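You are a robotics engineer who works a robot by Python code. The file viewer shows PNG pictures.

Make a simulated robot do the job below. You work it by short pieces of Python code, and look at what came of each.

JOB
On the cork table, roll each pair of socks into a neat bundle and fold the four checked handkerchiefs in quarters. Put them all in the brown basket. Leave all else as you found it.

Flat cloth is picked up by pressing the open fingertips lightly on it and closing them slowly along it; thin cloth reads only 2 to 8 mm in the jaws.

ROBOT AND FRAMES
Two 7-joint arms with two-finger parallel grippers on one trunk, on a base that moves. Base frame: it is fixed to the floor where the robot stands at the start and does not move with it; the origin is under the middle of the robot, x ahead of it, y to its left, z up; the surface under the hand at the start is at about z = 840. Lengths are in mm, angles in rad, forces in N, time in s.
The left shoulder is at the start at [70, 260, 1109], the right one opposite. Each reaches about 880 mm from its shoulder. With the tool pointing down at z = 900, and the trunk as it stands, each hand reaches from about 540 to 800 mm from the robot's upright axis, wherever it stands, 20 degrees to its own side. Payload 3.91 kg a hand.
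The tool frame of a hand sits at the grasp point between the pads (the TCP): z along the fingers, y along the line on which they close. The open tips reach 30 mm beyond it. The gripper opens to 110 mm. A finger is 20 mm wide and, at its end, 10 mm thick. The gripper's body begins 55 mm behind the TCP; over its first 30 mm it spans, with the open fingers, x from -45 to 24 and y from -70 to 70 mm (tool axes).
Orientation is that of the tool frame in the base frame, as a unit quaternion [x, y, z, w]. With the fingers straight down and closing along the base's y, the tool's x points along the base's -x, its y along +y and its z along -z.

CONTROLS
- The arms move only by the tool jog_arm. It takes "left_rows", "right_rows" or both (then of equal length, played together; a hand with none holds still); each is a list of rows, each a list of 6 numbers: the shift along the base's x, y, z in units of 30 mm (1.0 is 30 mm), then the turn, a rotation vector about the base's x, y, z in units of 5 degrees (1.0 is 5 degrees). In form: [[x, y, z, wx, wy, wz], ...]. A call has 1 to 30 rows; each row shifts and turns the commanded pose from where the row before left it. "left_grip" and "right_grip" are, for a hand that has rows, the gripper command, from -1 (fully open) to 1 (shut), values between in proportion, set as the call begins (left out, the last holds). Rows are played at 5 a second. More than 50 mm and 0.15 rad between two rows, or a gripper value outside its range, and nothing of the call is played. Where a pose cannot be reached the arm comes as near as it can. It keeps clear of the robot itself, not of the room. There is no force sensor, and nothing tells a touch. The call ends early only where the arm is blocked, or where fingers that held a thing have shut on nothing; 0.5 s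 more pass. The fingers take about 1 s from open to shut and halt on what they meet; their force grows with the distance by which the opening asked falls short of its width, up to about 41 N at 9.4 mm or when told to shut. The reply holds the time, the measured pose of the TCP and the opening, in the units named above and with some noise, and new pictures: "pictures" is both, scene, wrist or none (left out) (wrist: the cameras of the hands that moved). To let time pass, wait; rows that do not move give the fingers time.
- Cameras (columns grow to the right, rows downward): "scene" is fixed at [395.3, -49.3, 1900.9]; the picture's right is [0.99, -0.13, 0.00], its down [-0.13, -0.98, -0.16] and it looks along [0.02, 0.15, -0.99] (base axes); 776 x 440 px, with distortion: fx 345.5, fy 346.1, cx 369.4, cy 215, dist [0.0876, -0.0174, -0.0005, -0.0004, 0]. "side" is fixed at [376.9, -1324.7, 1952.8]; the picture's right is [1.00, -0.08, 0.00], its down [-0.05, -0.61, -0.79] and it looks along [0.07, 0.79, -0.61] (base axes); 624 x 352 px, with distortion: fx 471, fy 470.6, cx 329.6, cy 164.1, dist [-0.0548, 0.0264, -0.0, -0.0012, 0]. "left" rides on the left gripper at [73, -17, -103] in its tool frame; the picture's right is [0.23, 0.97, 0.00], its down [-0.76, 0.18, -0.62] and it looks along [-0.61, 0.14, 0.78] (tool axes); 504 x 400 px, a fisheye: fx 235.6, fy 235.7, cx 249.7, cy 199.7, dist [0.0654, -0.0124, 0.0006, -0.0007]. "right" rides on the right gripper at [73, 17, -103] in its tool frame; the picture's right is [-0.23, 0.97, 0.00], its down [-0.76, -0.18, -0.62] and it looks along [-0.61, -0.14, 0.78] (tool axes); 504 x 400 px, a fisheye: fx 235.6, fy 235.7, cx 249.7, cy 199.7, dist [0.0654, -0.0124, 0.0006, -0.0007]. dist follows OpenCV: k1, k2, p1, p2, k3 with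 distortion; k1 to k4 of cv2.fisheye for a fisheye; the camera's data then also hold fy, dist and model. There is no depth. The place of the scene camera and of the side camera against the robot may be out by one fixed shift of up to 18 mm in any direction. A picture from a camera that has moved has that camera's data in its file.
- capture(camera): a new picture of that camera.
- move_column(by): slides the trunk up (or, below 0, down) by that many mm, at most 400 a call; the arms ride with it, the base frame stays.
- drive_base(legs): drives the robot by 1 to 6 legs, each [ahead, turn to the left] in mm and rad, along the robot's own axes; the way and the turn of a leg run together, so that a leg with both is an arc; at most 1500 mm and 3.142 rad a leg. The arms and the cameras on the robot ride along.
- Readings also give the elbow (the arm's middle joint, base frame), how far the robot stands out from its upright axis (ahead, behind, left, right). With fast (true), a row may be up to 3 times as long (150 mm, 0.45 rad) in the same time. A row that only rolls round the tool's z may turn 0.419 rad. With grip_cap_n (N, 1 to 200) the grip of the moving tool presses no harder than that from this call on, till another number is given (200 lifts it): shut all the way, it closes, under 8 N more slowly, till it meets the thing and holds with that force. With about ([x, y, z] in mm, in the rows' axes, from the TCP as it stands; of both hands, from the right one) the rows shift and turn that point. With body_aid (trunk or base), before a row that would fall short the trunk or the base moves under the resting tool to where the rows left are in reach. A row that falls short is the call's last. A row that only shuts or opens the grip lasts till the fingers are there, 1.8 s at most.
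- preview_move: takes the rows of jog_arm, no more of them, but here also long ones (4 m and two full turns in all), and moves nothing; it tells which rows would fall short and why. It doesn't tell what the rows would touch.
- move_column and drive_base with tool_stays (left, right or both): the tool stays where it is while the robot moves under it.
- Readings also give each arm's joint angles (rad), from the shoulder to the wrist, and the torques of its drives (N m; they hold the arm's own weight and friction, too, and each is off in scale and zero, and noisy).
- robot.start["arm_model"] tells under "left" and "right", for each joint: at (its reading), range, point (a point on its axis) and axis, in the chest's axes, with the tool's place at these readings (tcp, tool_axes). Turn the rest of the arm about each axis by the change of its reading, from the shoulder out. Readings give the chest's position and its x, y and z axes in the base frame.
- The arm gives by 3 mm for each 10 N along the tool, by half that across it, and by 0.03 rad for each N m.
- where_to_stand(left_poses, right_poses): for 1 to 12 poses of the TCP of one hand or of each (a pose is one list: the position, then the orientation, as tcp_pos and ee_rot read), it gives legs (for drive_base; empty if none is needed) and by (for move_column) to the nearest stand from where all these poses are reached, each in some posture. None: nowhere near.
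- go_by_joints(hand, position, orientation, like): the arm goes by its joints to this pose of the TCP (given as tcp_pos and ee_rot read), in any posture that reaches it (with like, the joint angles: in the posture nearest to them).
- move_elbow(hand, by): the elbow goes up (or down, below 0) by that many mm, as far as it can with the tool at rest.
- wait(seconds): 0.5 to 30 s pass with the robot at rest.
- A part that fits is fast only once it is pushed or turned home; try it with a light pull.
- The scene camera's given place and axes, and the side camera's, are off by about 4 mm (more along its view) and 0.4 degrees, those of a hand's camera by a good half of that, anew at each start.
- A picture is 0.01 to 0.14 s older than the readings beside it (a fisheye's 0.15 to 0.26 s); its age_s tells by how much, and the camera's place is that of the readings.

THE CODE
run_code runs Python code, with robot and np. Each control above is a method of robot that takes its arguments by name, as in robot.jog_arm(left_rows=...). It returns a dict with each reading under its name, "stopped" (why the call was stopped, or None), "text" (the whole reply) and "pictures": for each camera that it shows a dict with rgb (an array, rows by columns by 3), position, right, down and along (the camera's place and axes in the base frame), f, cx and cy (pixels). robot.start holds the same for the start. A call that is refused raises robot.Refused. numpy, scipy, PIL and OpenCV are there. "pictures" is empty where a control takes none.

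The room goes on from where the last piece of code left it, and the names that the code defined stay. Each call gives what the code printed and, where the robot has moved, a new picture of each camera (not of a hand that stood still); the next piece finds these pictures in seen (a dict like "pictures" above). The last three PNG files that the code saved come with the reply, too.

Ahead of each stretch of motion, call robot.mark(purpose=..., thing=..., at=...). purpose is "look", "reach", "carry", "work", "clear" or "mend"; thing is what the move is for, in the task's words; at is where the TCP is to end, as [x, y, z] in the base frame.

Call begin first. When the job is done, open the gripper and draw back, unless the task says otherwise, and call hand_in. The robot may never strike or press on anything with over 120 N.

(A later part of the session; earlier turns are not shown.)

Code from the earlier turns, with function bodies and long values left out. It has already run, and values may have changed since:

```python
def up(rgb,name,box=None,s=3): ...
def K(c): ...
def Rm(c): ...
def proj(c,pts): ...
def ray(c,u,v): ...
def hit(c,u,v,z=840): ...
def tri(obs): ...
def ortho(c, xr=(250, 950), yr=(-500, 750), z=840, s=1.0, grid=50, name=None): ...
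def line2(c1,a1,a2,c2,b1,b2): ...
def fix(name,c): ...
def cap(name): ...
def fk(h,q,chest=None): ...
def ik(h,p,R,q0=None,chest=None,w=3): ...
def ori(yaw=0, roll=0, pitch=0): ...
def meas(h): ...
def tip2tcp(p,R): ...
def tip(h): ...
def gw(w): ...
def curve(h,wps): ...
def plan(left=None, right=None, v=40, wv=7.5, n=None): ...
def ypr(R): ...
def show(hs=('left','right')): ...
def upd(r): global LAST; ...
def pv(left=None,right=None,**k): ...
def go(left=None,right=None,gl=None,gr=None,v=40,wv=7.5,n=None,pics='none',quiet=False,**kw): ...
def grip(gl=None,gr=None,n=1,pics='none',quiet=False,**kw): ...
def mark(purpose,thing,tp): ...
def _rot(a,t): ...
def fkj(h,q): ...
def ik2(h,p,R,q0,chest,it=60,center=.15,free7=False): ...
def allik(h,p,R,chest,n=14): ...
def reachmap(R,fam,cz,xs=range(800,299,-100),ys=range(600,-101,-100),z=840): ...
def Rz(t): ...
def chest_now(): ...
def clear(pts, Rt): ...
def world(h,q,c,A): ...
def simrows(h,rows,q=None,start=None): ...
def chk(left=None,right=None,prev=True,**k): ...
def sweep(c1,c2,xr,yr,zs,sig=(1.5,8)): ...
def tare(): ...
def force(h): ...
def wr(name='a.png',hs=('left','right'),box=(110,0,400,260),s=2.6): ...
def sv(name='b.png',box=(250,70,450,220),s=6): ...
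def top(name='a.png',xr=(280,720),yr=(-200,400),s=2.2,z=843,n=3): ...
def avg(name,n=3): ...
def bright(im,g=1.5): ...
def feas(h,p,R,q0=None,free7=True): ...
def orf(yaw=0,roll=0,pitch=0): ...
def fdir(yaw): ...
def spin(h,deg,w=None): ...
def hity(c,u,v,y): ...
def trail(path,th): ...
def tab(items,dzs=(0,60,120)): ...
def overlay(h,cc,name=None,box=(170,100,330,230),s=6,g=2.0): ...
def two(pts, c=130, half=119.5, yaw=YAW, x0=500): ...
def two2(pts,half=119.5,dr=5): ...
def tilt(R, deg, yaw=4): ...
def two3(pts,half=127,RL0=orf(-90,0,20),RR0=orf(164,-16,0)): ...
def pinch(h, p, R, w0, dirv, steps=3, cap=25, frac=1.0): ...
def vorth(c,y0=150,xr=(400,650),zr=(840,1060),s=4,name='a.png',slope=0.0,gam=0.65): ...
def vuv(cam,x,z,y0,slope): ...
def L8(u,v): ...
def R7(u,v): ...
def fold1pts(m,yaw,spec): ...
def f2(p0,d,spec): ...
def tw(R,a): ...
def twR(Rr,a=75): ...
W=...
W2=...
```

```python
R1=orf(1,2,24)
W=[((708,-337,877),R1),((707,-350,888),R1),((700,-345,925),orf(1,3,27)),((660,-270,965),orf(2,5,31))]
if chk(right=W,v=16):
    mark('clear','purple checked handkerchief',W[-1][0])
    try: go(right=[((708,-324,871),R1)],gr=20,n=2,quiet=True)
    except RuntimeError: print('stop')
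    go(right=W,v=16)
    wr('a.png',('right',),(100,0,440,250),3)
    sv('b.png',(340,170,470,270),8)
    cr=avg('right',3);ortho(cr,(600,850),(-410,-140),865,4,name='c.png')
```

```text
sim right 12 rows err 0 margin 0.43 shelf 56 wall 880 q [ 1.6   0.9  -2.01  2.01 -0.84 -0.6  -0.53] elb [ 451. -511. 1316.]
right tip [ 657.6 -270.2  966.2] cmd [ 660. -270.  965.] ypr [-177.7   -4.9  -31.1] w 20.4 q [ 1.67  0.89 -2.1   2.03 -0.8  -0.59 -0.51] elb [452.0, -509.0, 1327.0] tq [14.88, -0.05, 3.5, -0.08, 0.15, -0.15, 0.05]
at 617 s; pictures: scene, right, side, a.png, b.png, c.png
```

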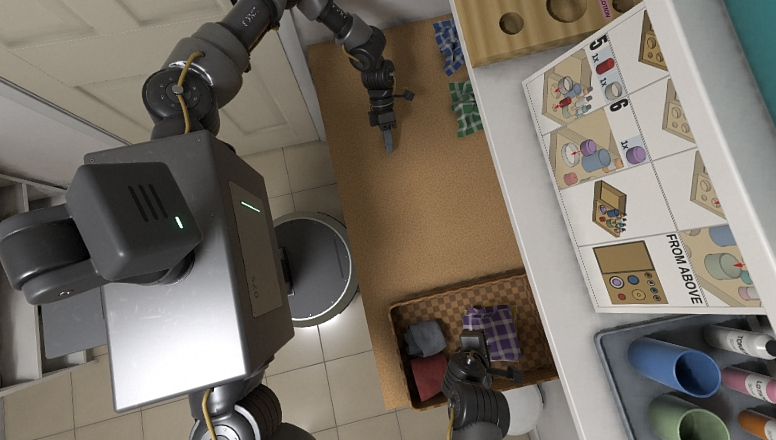

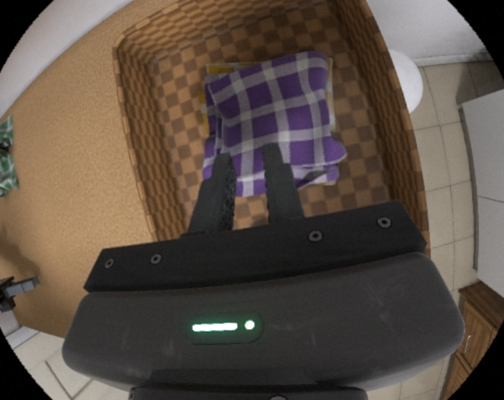

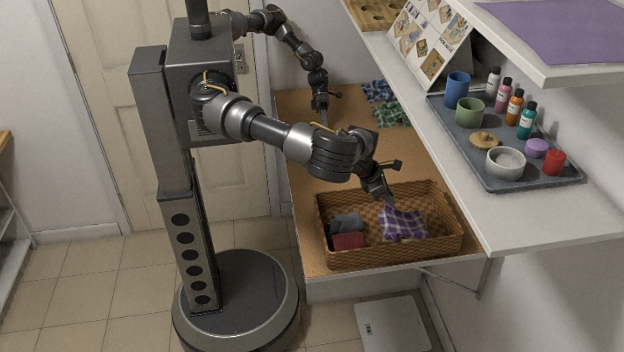

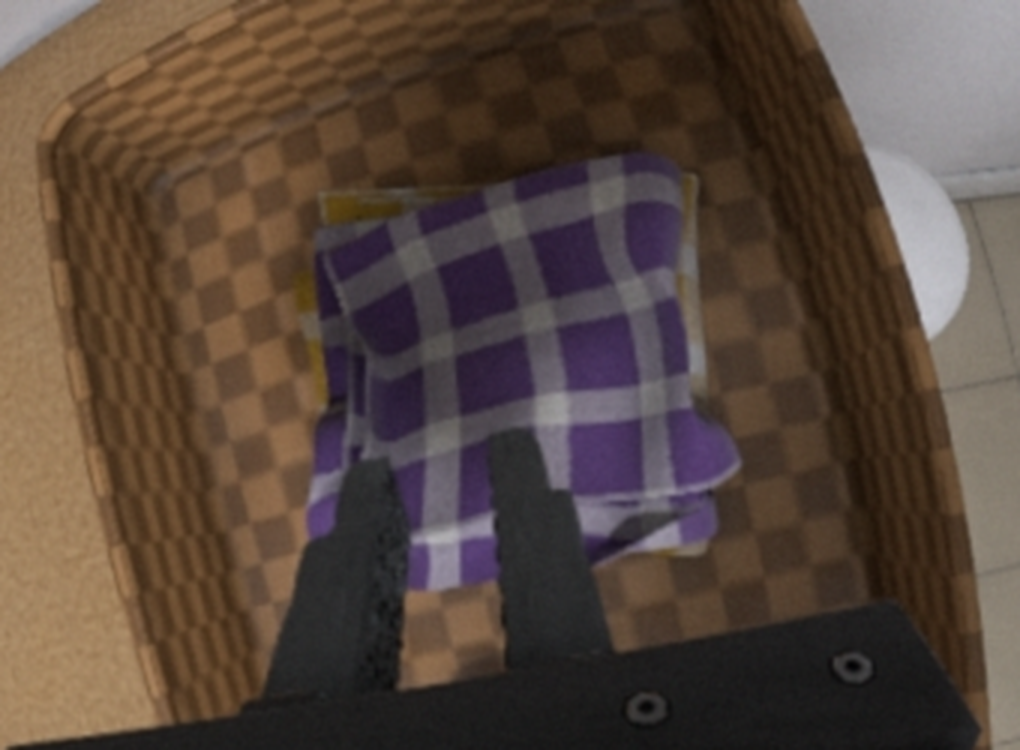

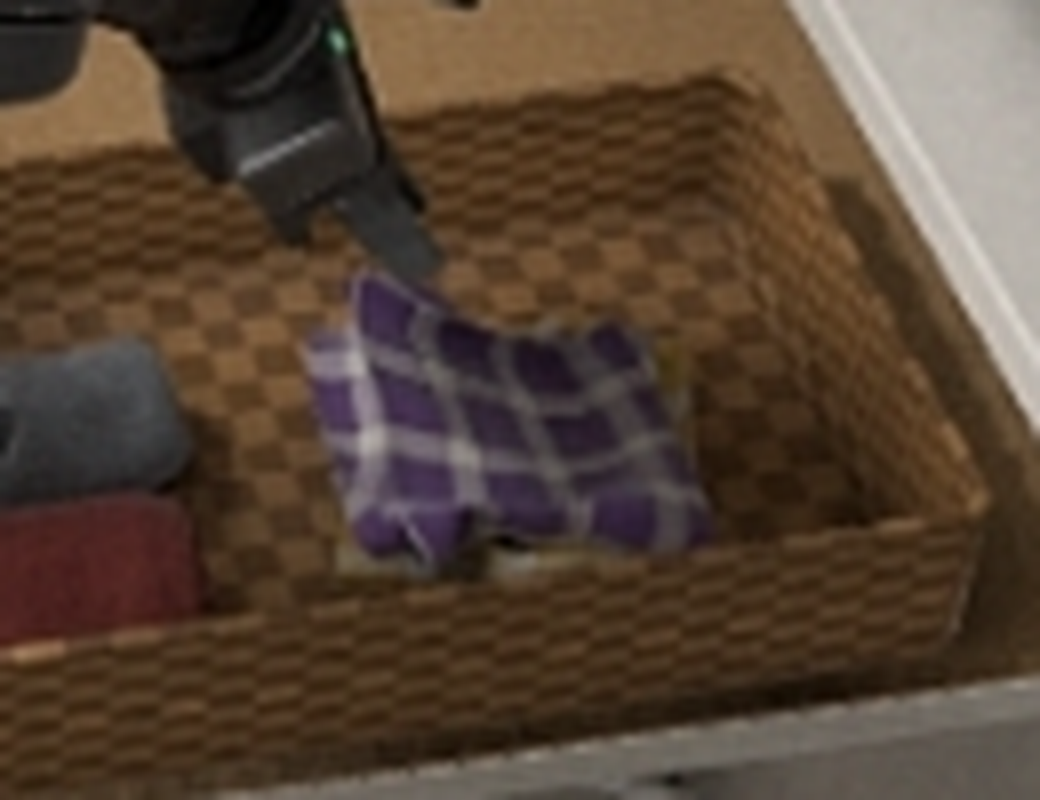

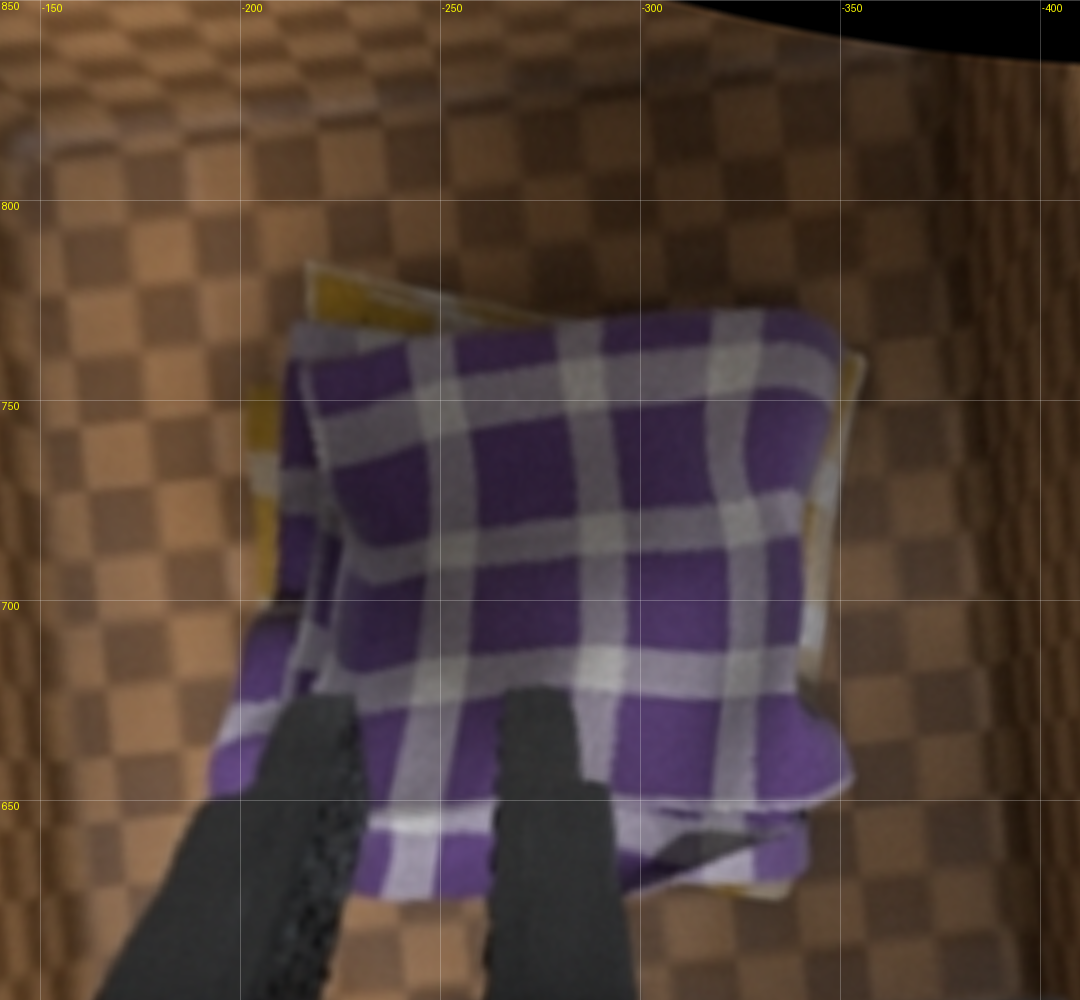

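```python
RL=orf(0,0,30)
L=[((540,300,895),orf(3,-32,10)),((660,325,900),orf(0,-8,26)),((716,333,872),RL)]
Rr=[((625,-205,975),orf(3,7,31)),((580,-130,975),orf(4,8,31)),((560,-95,965),orf(4,8,31))]
if chk(left=L,right=Rr,v=30):
    mark('reach','green checked handkerchief',(745,335,844))
    go(left=L,right=Rr,gl=0,gr=28,v=30)
    cl=avg('left',3);ortho(cl,(670,950),(270,570),843,3.4,name='a.png')
    wr('b.png',('left','right'),(40,0,480,300),1.7)
    cc=top('c.png',(570,870),(-420,-100),3,z=870)
```

```text
sim left 10 rows err 0 margin 0.58 shelf 54 wall 37 q [ 1.4   0.57 -1.98  1.38 -0.63 -0.38 -0.94] elb [ 416.  470. 1250.]
 sim right 10 rows err 0 margin 0.26 shelf 60 wall 726 q [ 1.67  0.3  -2.12  2.25 -1.18 -0.8   0.42] elb [ 541. -307. 1337.]
left tip [715.8 333.5 870.3] cmd [716. 333. 872.] ypr [-1.799e+02 -1.000e-01 -2.990e+01] w 0.0 q [ 1.4   0.56 -2.    1.37 -0.62 -0.38 -0.94] elb [416.9, 468.0, 1251.0] tq [24.83, 1.95, 7.5, 0.33, 0.92, -0.55, 0.05]
right tip [558.  -96.  966.7] cmd [560. -95. 965.] ypr [-175.9   -7.9  -31.5] w 28.4 q [ 1.67  0.28 -2.14  2.26 -1.18 -0.81  0.44] elb [541.0, -302.0, 1342.0] tq [15.48, 1.2, 2.15, 0.72, -0.47, -0.28, -0.04]
at 620 s; pictures: scene, right, left, side, a.png, b.png, c.png
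```

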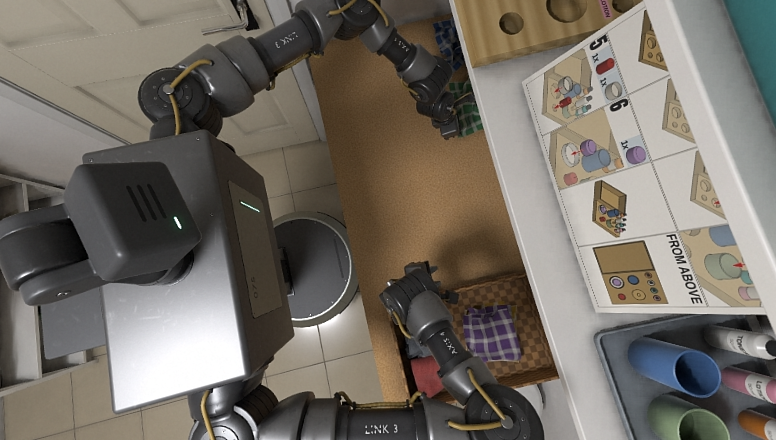

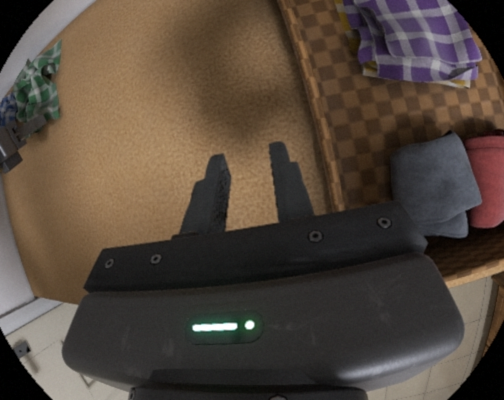

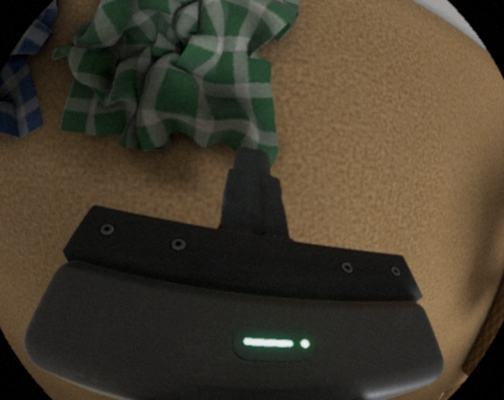

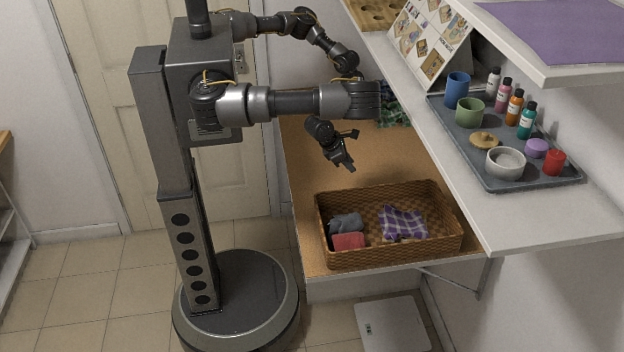

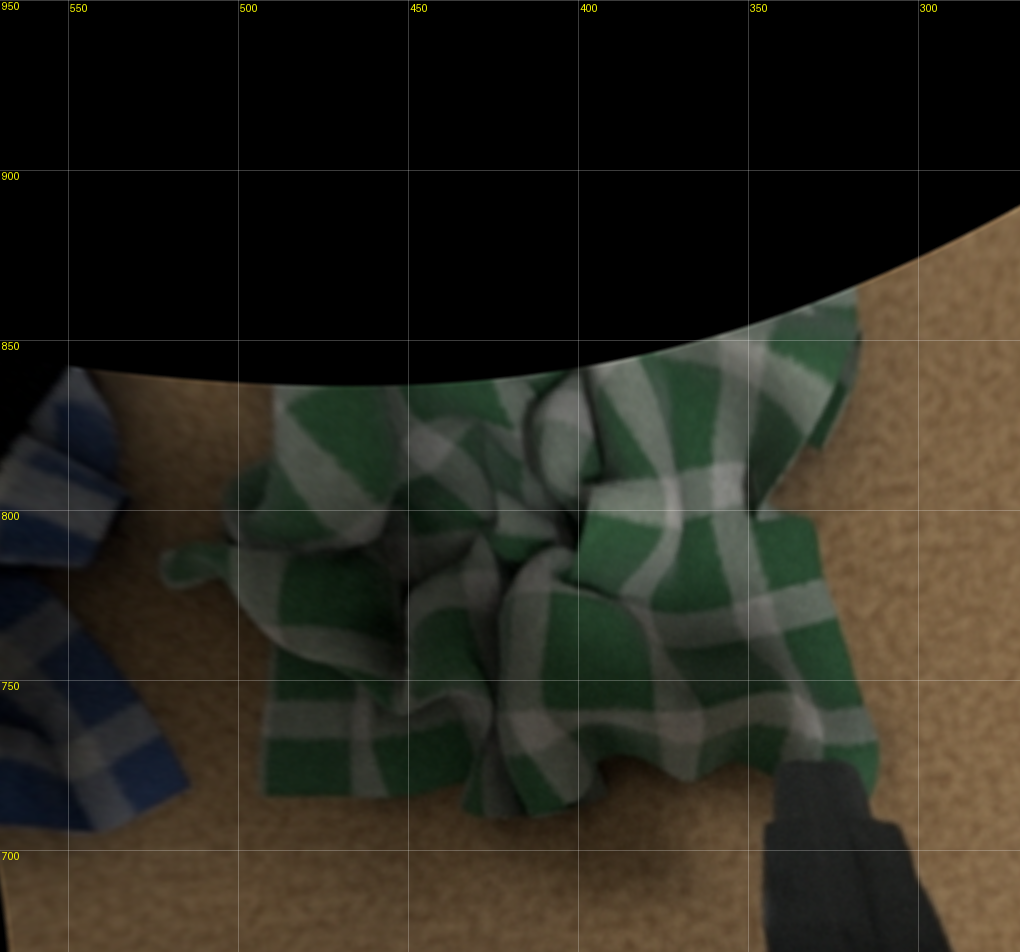

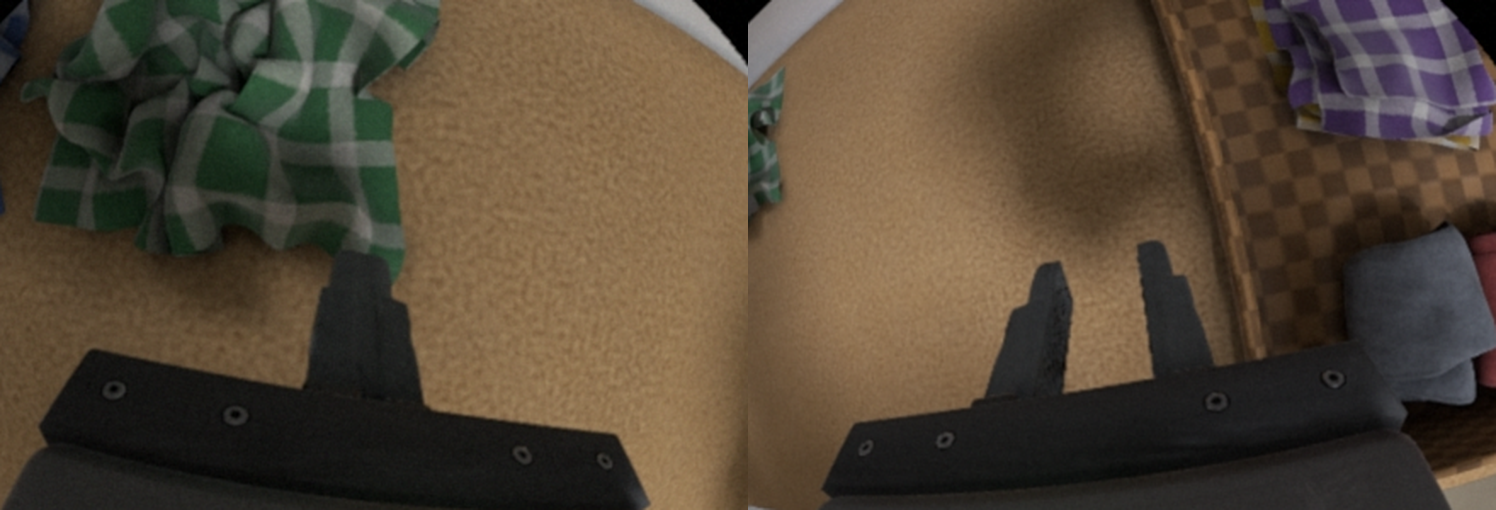

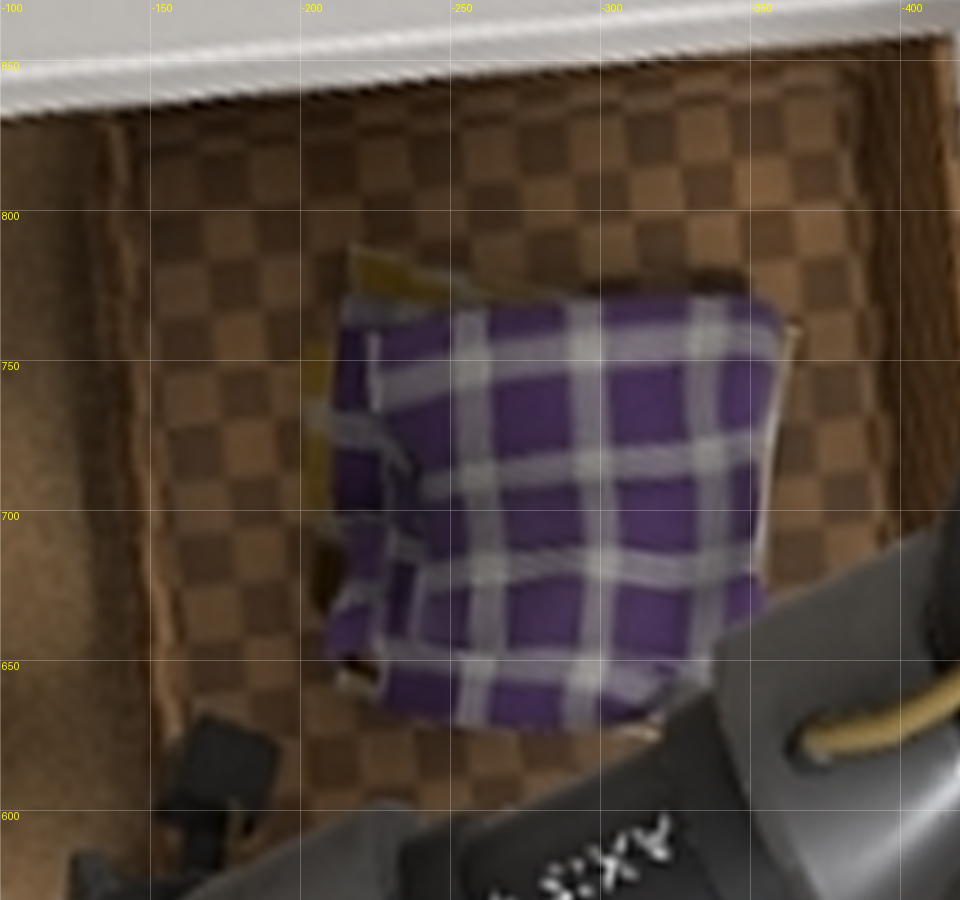

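```python
A=[((734,331,856),RL),((741,331,843.5),RL)]
D=[((715,280,843.5),RL),((625,125,843.5),orf(-2,0,30))]
if chk(left=A+D,v=20):
    go(left=A,v=14,quiet=True)
    mark('work','green checked handkerchief',(575,50,843.5))
    go(left=D,v=22)
    top('a.png',(480,850),(0,560),1.9)
    wr('b.png',('left','right'),(20,0,460,300),1.7)
```

```text
sim left 15 rows err 0 margin 0.54 shelf 67 wall 165 q [ 1.25  0.25 -1.87  1.59 -0.93 -0.79 -0.53] elb [ 453.  359. 1194.]
left tip [626.3 126.8 845.4] cmd [625.  125.  843.5] ypr [178.3   0.  -30.3] w 0.0 q [ 1.3   0.24 -1.94  1.6  -0.9  -0.76 -0.48] elb [459.0, 354.0, 1209.0] tq [17.41, -2.24, 6.25, 3.37, 0.44, 0.7, 0.09]
at 624 s; pictures: scene, left, side, a.png, b.png
```

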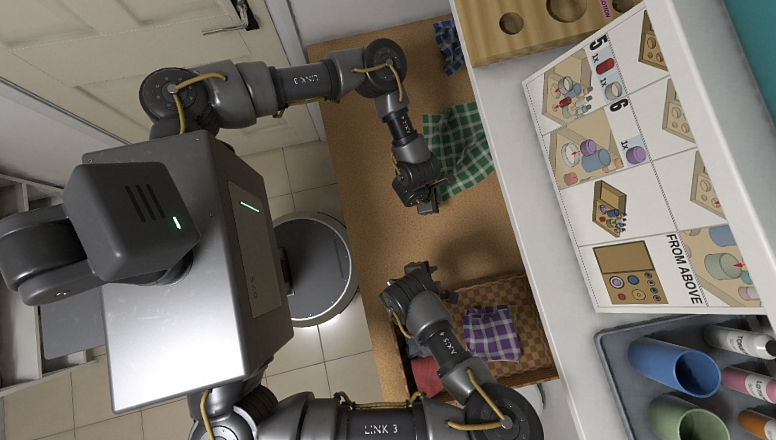

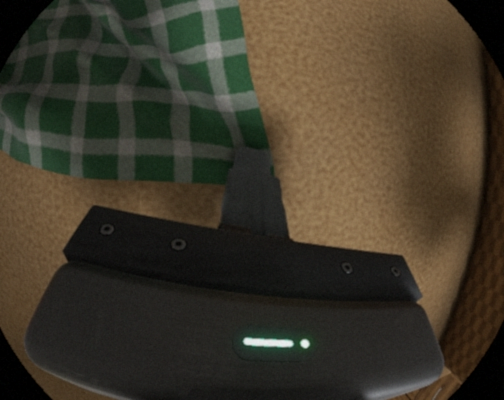

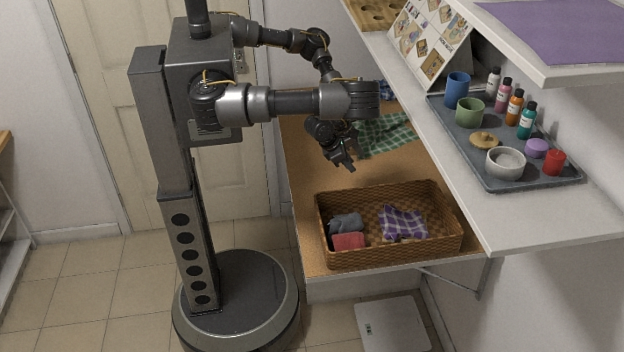

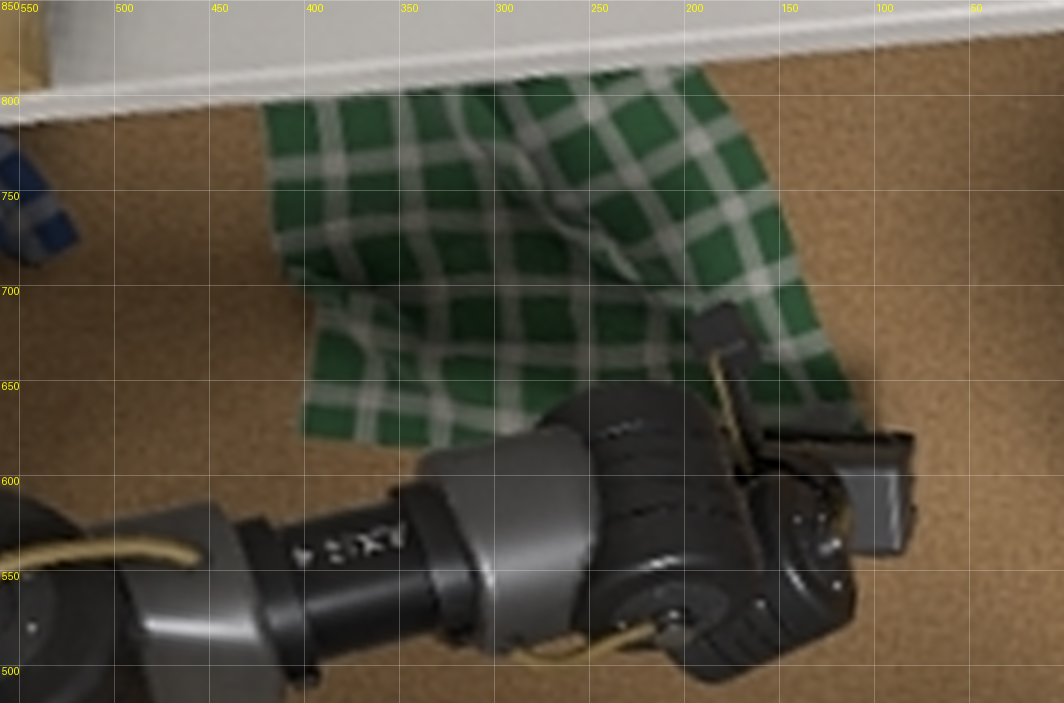

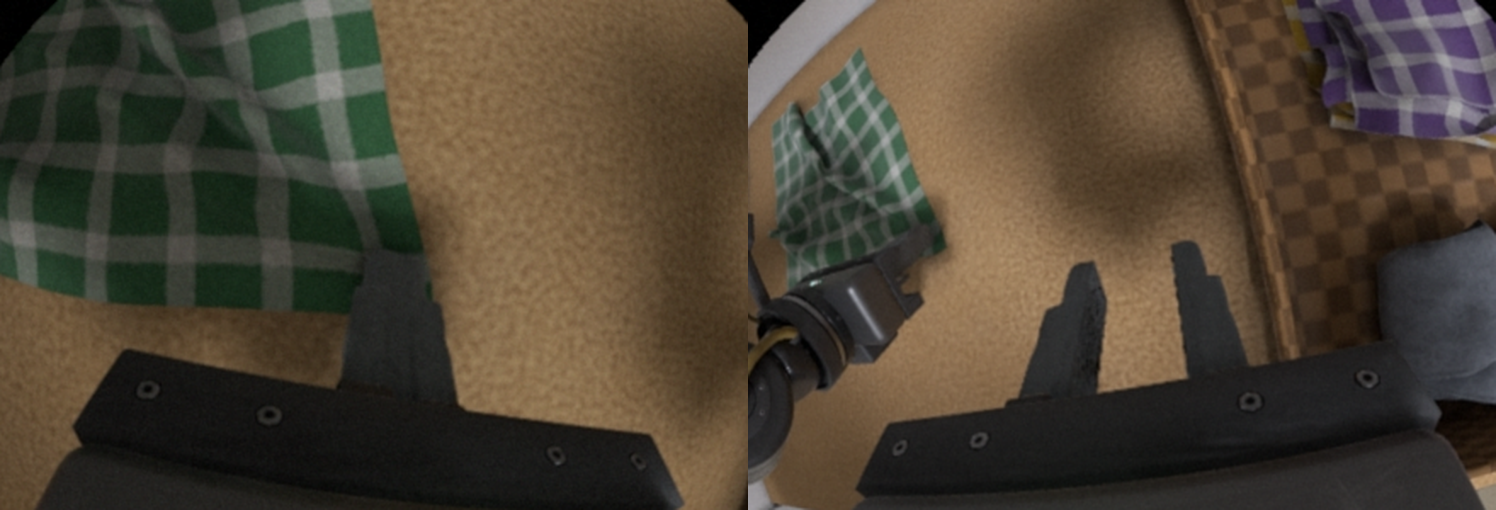

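```python
D=[((580,42,843.5),orf(-2,0,30))]
RL=orf(0,-1,33);RR=orf(8,1,33)
L=[((578,46,868),orf(-2,0,30)),((568,170,895),orf(-1,-1,32)),((570,295,878),RL)]
Rr=[((560,-93,963),orf(4,8,31)),((562,-50,935),orf(6,5,32)),((562,30,878),RR)]
if chk(left=D,v=22):
    go(left=D,v=22,quiet=True)
    if chk(left=L,right=Rr,v=28):
        mark('reach','green checked handkerchief',(580,170,843))
        go(left=L,right=Rr,gl=28,v=28)
        cl=avg('left',3);cr=avg('right',3)
        ortho(cl,(520,680),(220,380),842,5,name='a.png');ortho(cr,(520,680),(-40,120),842,5,name='b.png')
        top('c.png',(480,850),(-30,400),2)
```

```text
sim left 6 rows err 0 margin 0.33 shelf 96 wall 283 q [ 1.23  0.03 -1.89  1.59 -1.13 -0.86 -0.22] elb [ 464.  276. 1186.]
 sim left 11 rows err 0 margin 0.21 shelf 86 wall 94 q [ 1.31  0.77 -1.94  1.98 -0.68 -0.85 -0.78] elb [ 361.  526. 1233.]
 sim right 11 rows err 0 margin 0.27 shelf 53 wall 594 q [ 1.47 -0.12 -2.18  1.77 -1.17 -0.77  0.34] elb [ 524. -154. 1266.]
left tip [569.8 295.5 876. ] cmd [570. 295. 878.] ypr [-180.     1.2  -32.9] w 28.0 q [ 1.28  0.78 -1.91  1.98 -0.68 -0.85 -0.8 ] elb [357.0, 529.0, 1226.0] tq [18.27, 2.39, 7.39, 3.05, 0.71, -0.61, 0.05]
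right tip [560.1  29.  878.9] cmd [562.  30. 878.] ypr [-171.6   -1.   -33.2] w 28.4 q [ 1.47 -0.11 -2.17  1.78 -1.19 -0.78  0.35] elb [525.0, -155.0, 1265.0] tq [16.25, 0.8, 2.45, 0.15, -0.55, -0.23, 0.01]
at 628 s; pictures: scene, right, left, side, a.png, b.png, c.png
```

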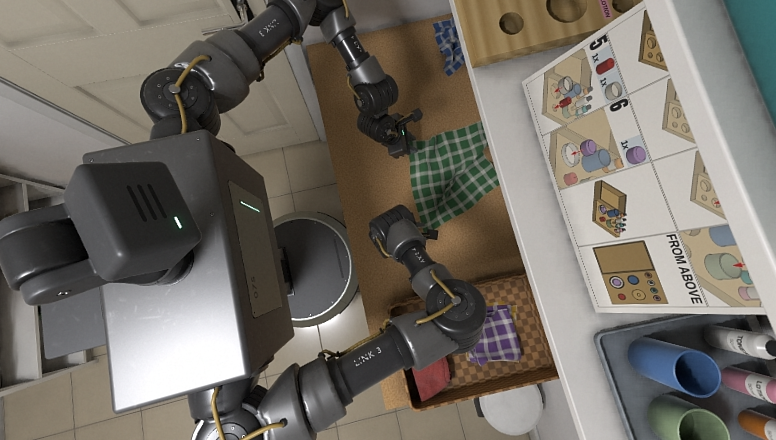

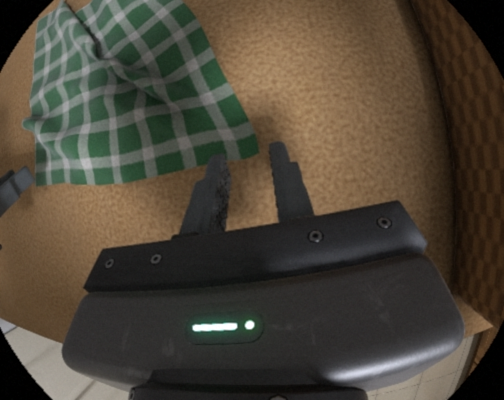

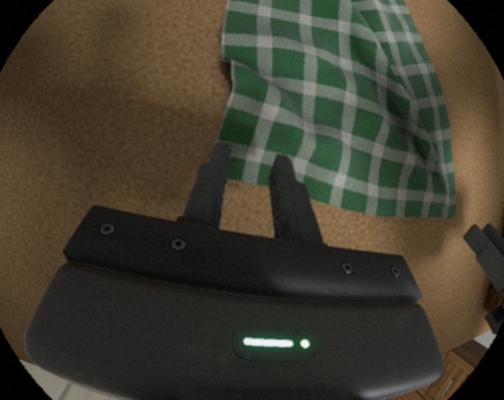

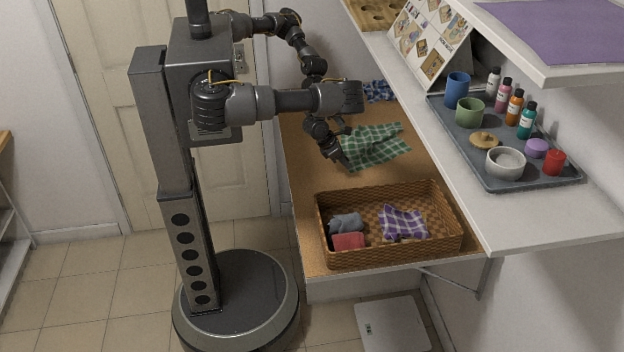

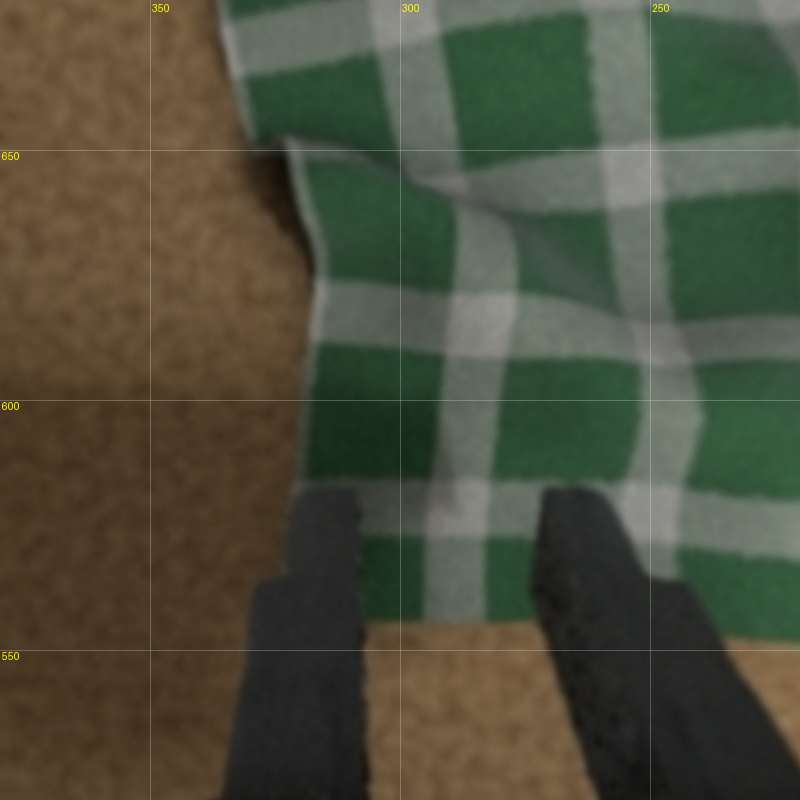

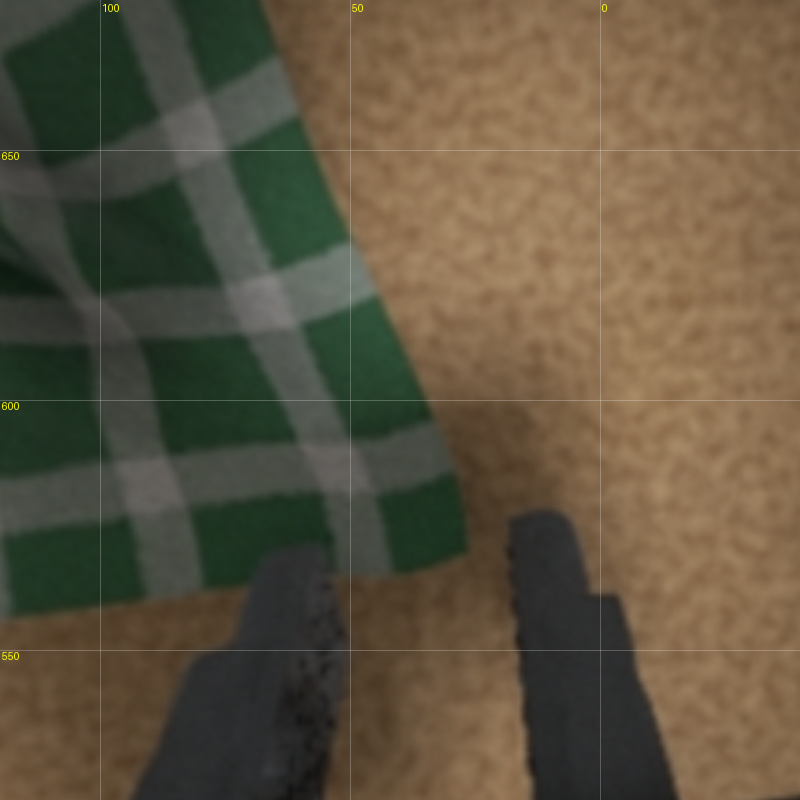

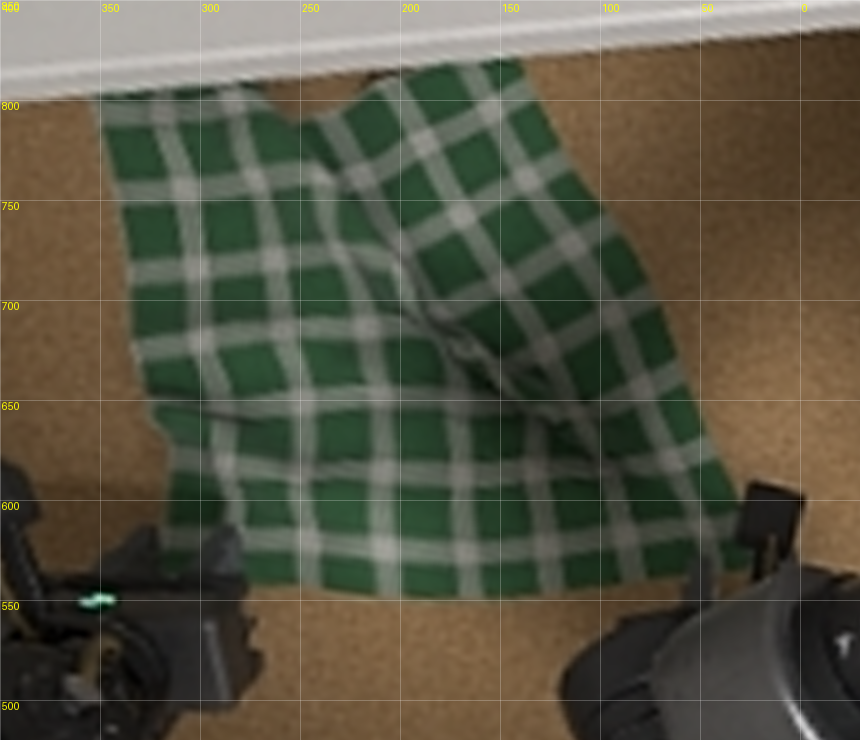

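```python
RL=orf(-2,-1,33);RR=orf(10,1,33)
L=[((570,311,856),RL),((574,312,843),RL)];Rr=[((581,37,856),RR),((587,38,843),RR)]
if chk(left=L,right=Rr,v=14):
    go(left=L,right=Rr,v=14)
    wr('a.png',('left','right'),(150,60,350,240),3.5)
    grip(gl=0,gr=0,grip_cap_n=24)
    wr('b.png',('left','right'),(150,60,350,240),3.5)
```

```text
sim left 5 rows err 0 margin 0.54 shelf 158 wall 79 q [ 1.2   0.81 -1.92  1.88 -0.49 -0.79 -1.03] elb [ 340.  536. 1208.]
 sim right 5 rows err 0 margin 0.30 shelf 65 wall 590 q [ 1.39 -0.07 -2.17  1.62 -1.   -0.79  0.06] elb [ 523. -171. 1235.]
left tip [572.5 312.5 845.4] cmd [574. 312. 843.] ypr [178.1   1.1 -33.3] w 27.9 q [ 1.21  0.81 -1.93  1.88 -0.48 -0.79 -1.03] elb [340.0, 537.0, 1211.0] tq [14.91, 2.43, 5.24, 2.27, 0.53, 0.09, -0.02]
right tip [584.2  36.8 846.3] cmd [587.  38. 843.] ypr [-169.7   -0.9  -33.2] w 28.4 q [ 1.4  -0.08 -2.19  1.63 -1.   -0.78  0.07] elb [524.0, -169.0, 1240.0] tq [15.33, 0.26, 2.2, 1.17, -0.4, -0.06, -0.08]
left tip [573.4 310.6 845.6] cmd [574. 312. 843.] ypr [177.6   1.1 -33.3] w 1.7 q [ 1.21  0.81 -1.93  1.88 -0.48 -0.79 -1.04] elb [341.0, 536.0, 1210.0] tq [15.19, 4.9, 4.22, 1.12, -0.16, -0.61, -0.03]
right tip [584.7  37.2 846.4] cmd [587.  38. 843.] ypr [-169.6   -1.2  -33.6] w 0.0 q [ 1.4  -0.08 -2.19  1.64 -0.99 -0.79  0.07] elb [524.0, -170.0, 1239.0] tq [14.62, 0.29, 1.2, 0.4, -0.43, 0.21, -0.02]
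at 634 s; pictures: scene, right, left, side, a.png, b.png
```

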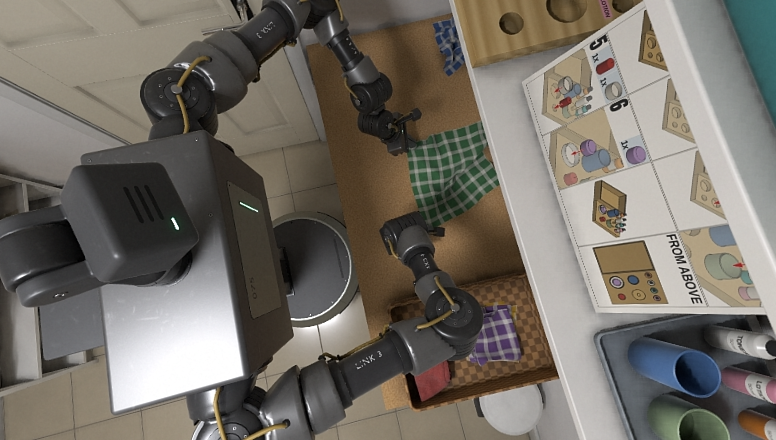

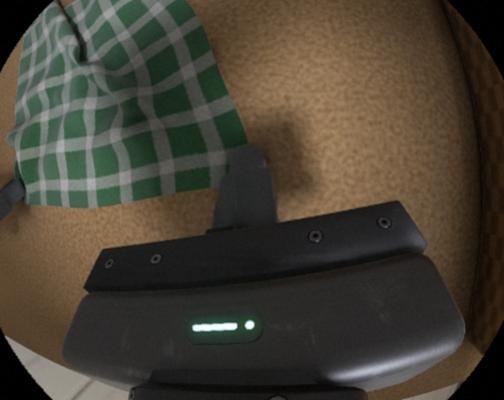

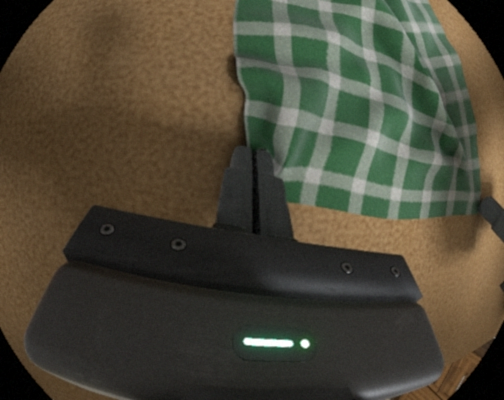

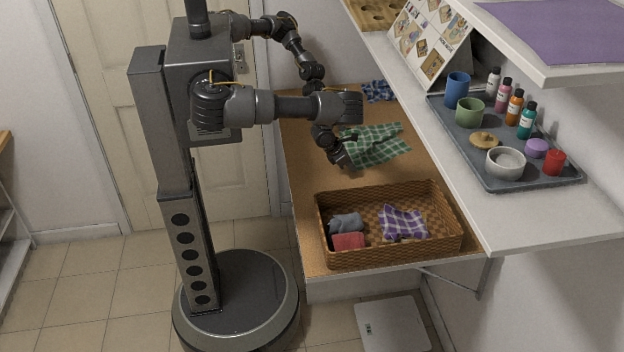

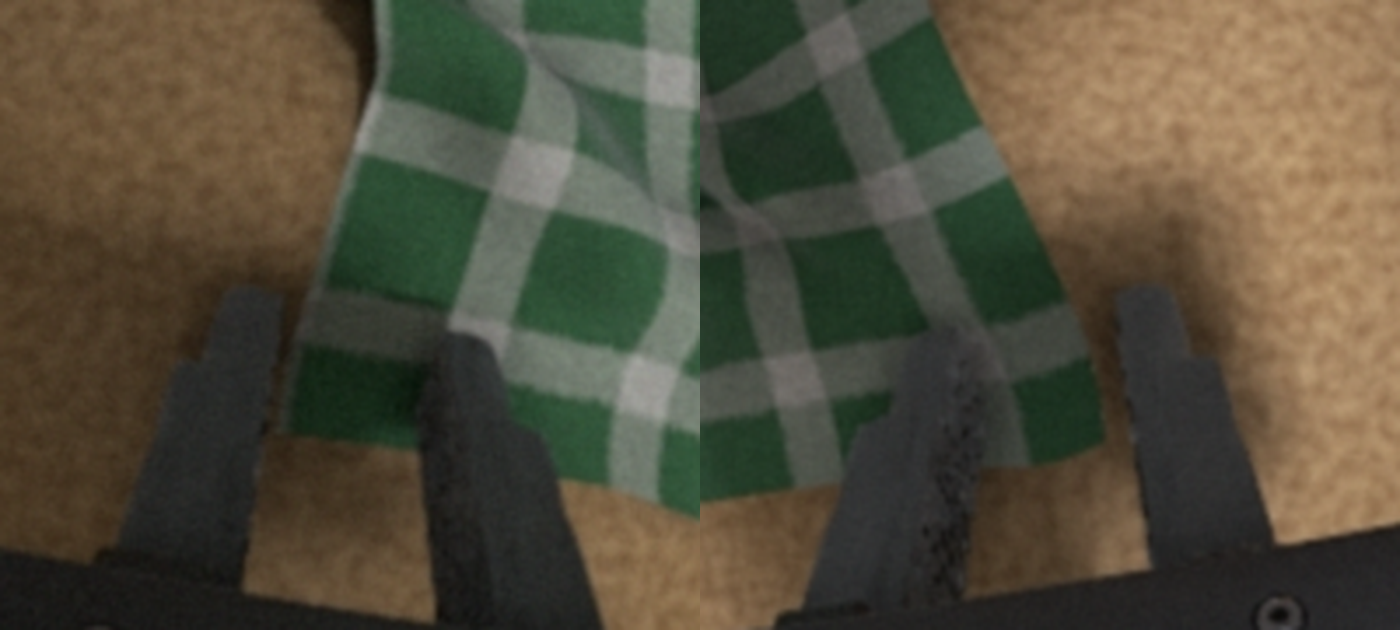

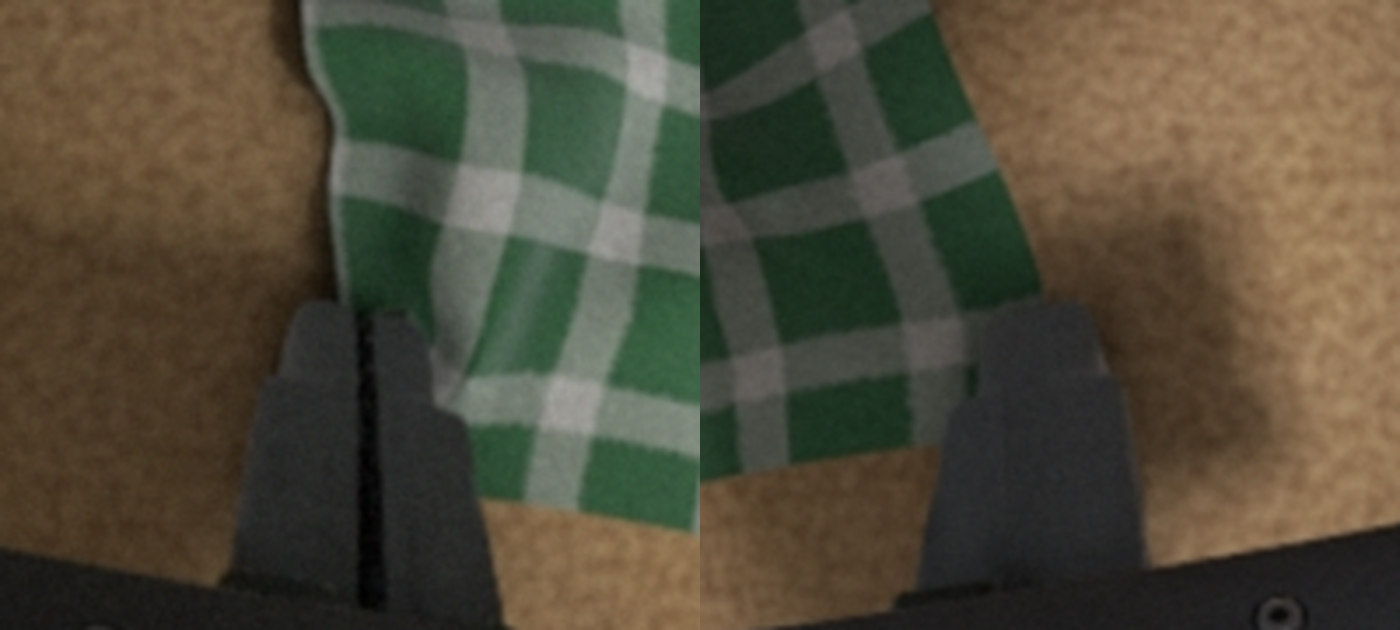

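```python
mark('mend','green checked handkerchief',(588,50,843))
go(right=[((584,39,856),RR)],v=12,quiet=True)
go(right=[((585,47,856),RR)],gr=32,n=3)
cr=avg('right',3);ortho(cr,(540,640),(0,100),842,8,name='a.png')
```

```text
right tip [582.7  45.9 857.6] cmd [585.  47. 856.] ypr [-169.6   -1.1  -33.4] w 32.1 q [ 1.41 -0.09 -2.16  1.64 -1.04 -0.78  0.1 ] elb [523.0, -162.0, 1245.0] tq [16.1, -0.18, 2.51, 0.6, -0.47, -0.34, 0.08]
at 637 s; pictures: scene, right, side, a.png
```

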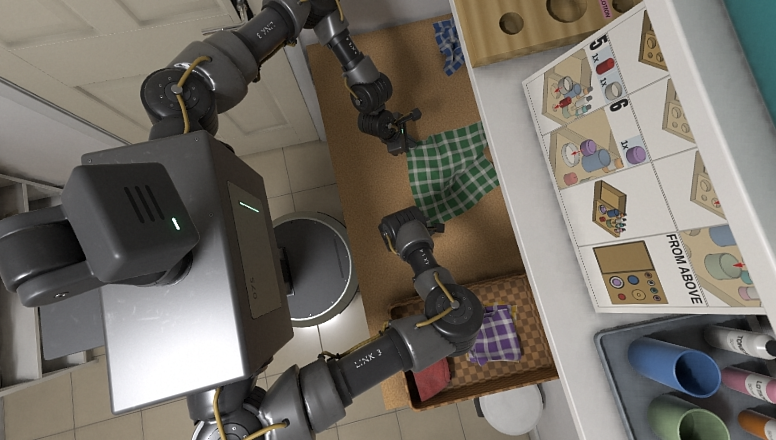

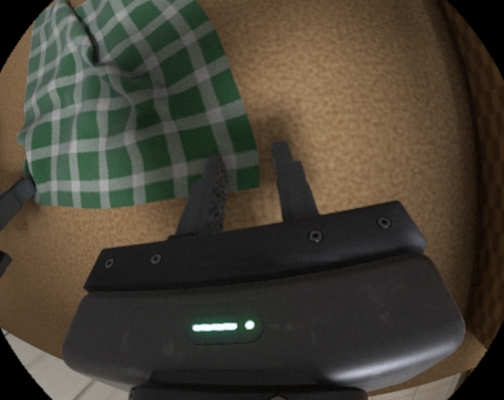

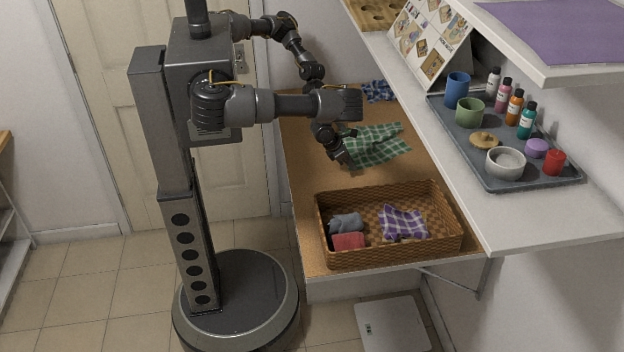

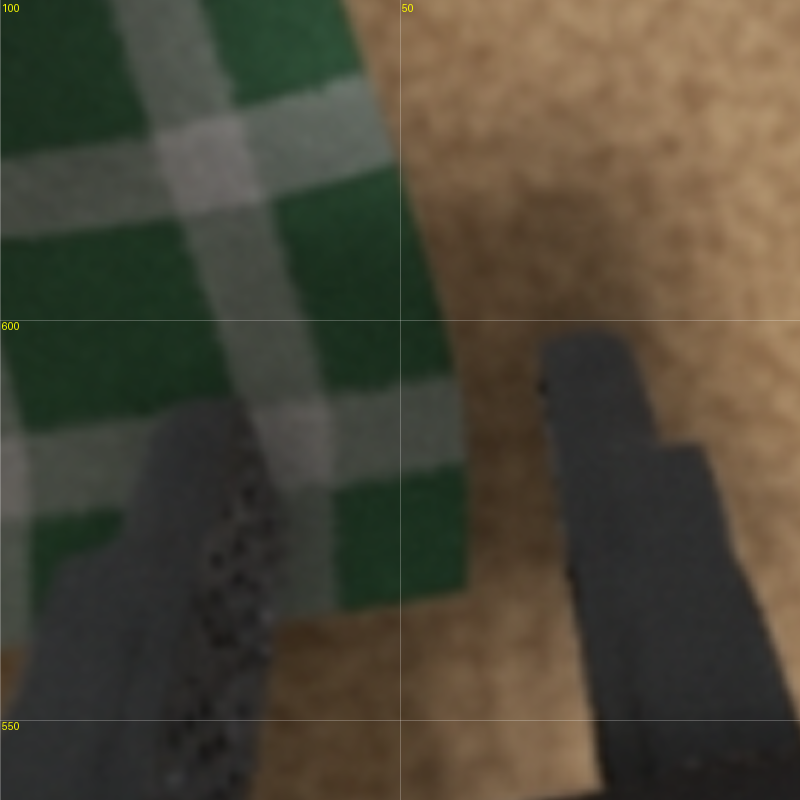

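```python
RR=orf(7,1,33);p=(585,55,843)
go(right=[((584,54,851),RR),(p,RR)],v=8,quiet=True)
q=pinch('right',p,RR,32,(-0.12,0.99));print(q)
wr('b.png',('left','right'),(150,60,350,240),3.5)
```

```text
right tip [581.4  69.3 846.4] cmd [583.1  70.8 843. ] ypr [-172.8   -1.   -33.2] w 2.0 q [ 1.36 -0.16 -2.12  1.52 -1.1  -0.76  0.13] elb [511.0, -139.0, 1227.0] tq [15.31, -0.43, 2.02, 0.78, -0.15, 0.09, 0.05]
[583.08  70.84 843.  ]
at 640 s; pictures: scene, right, side, b.png
```

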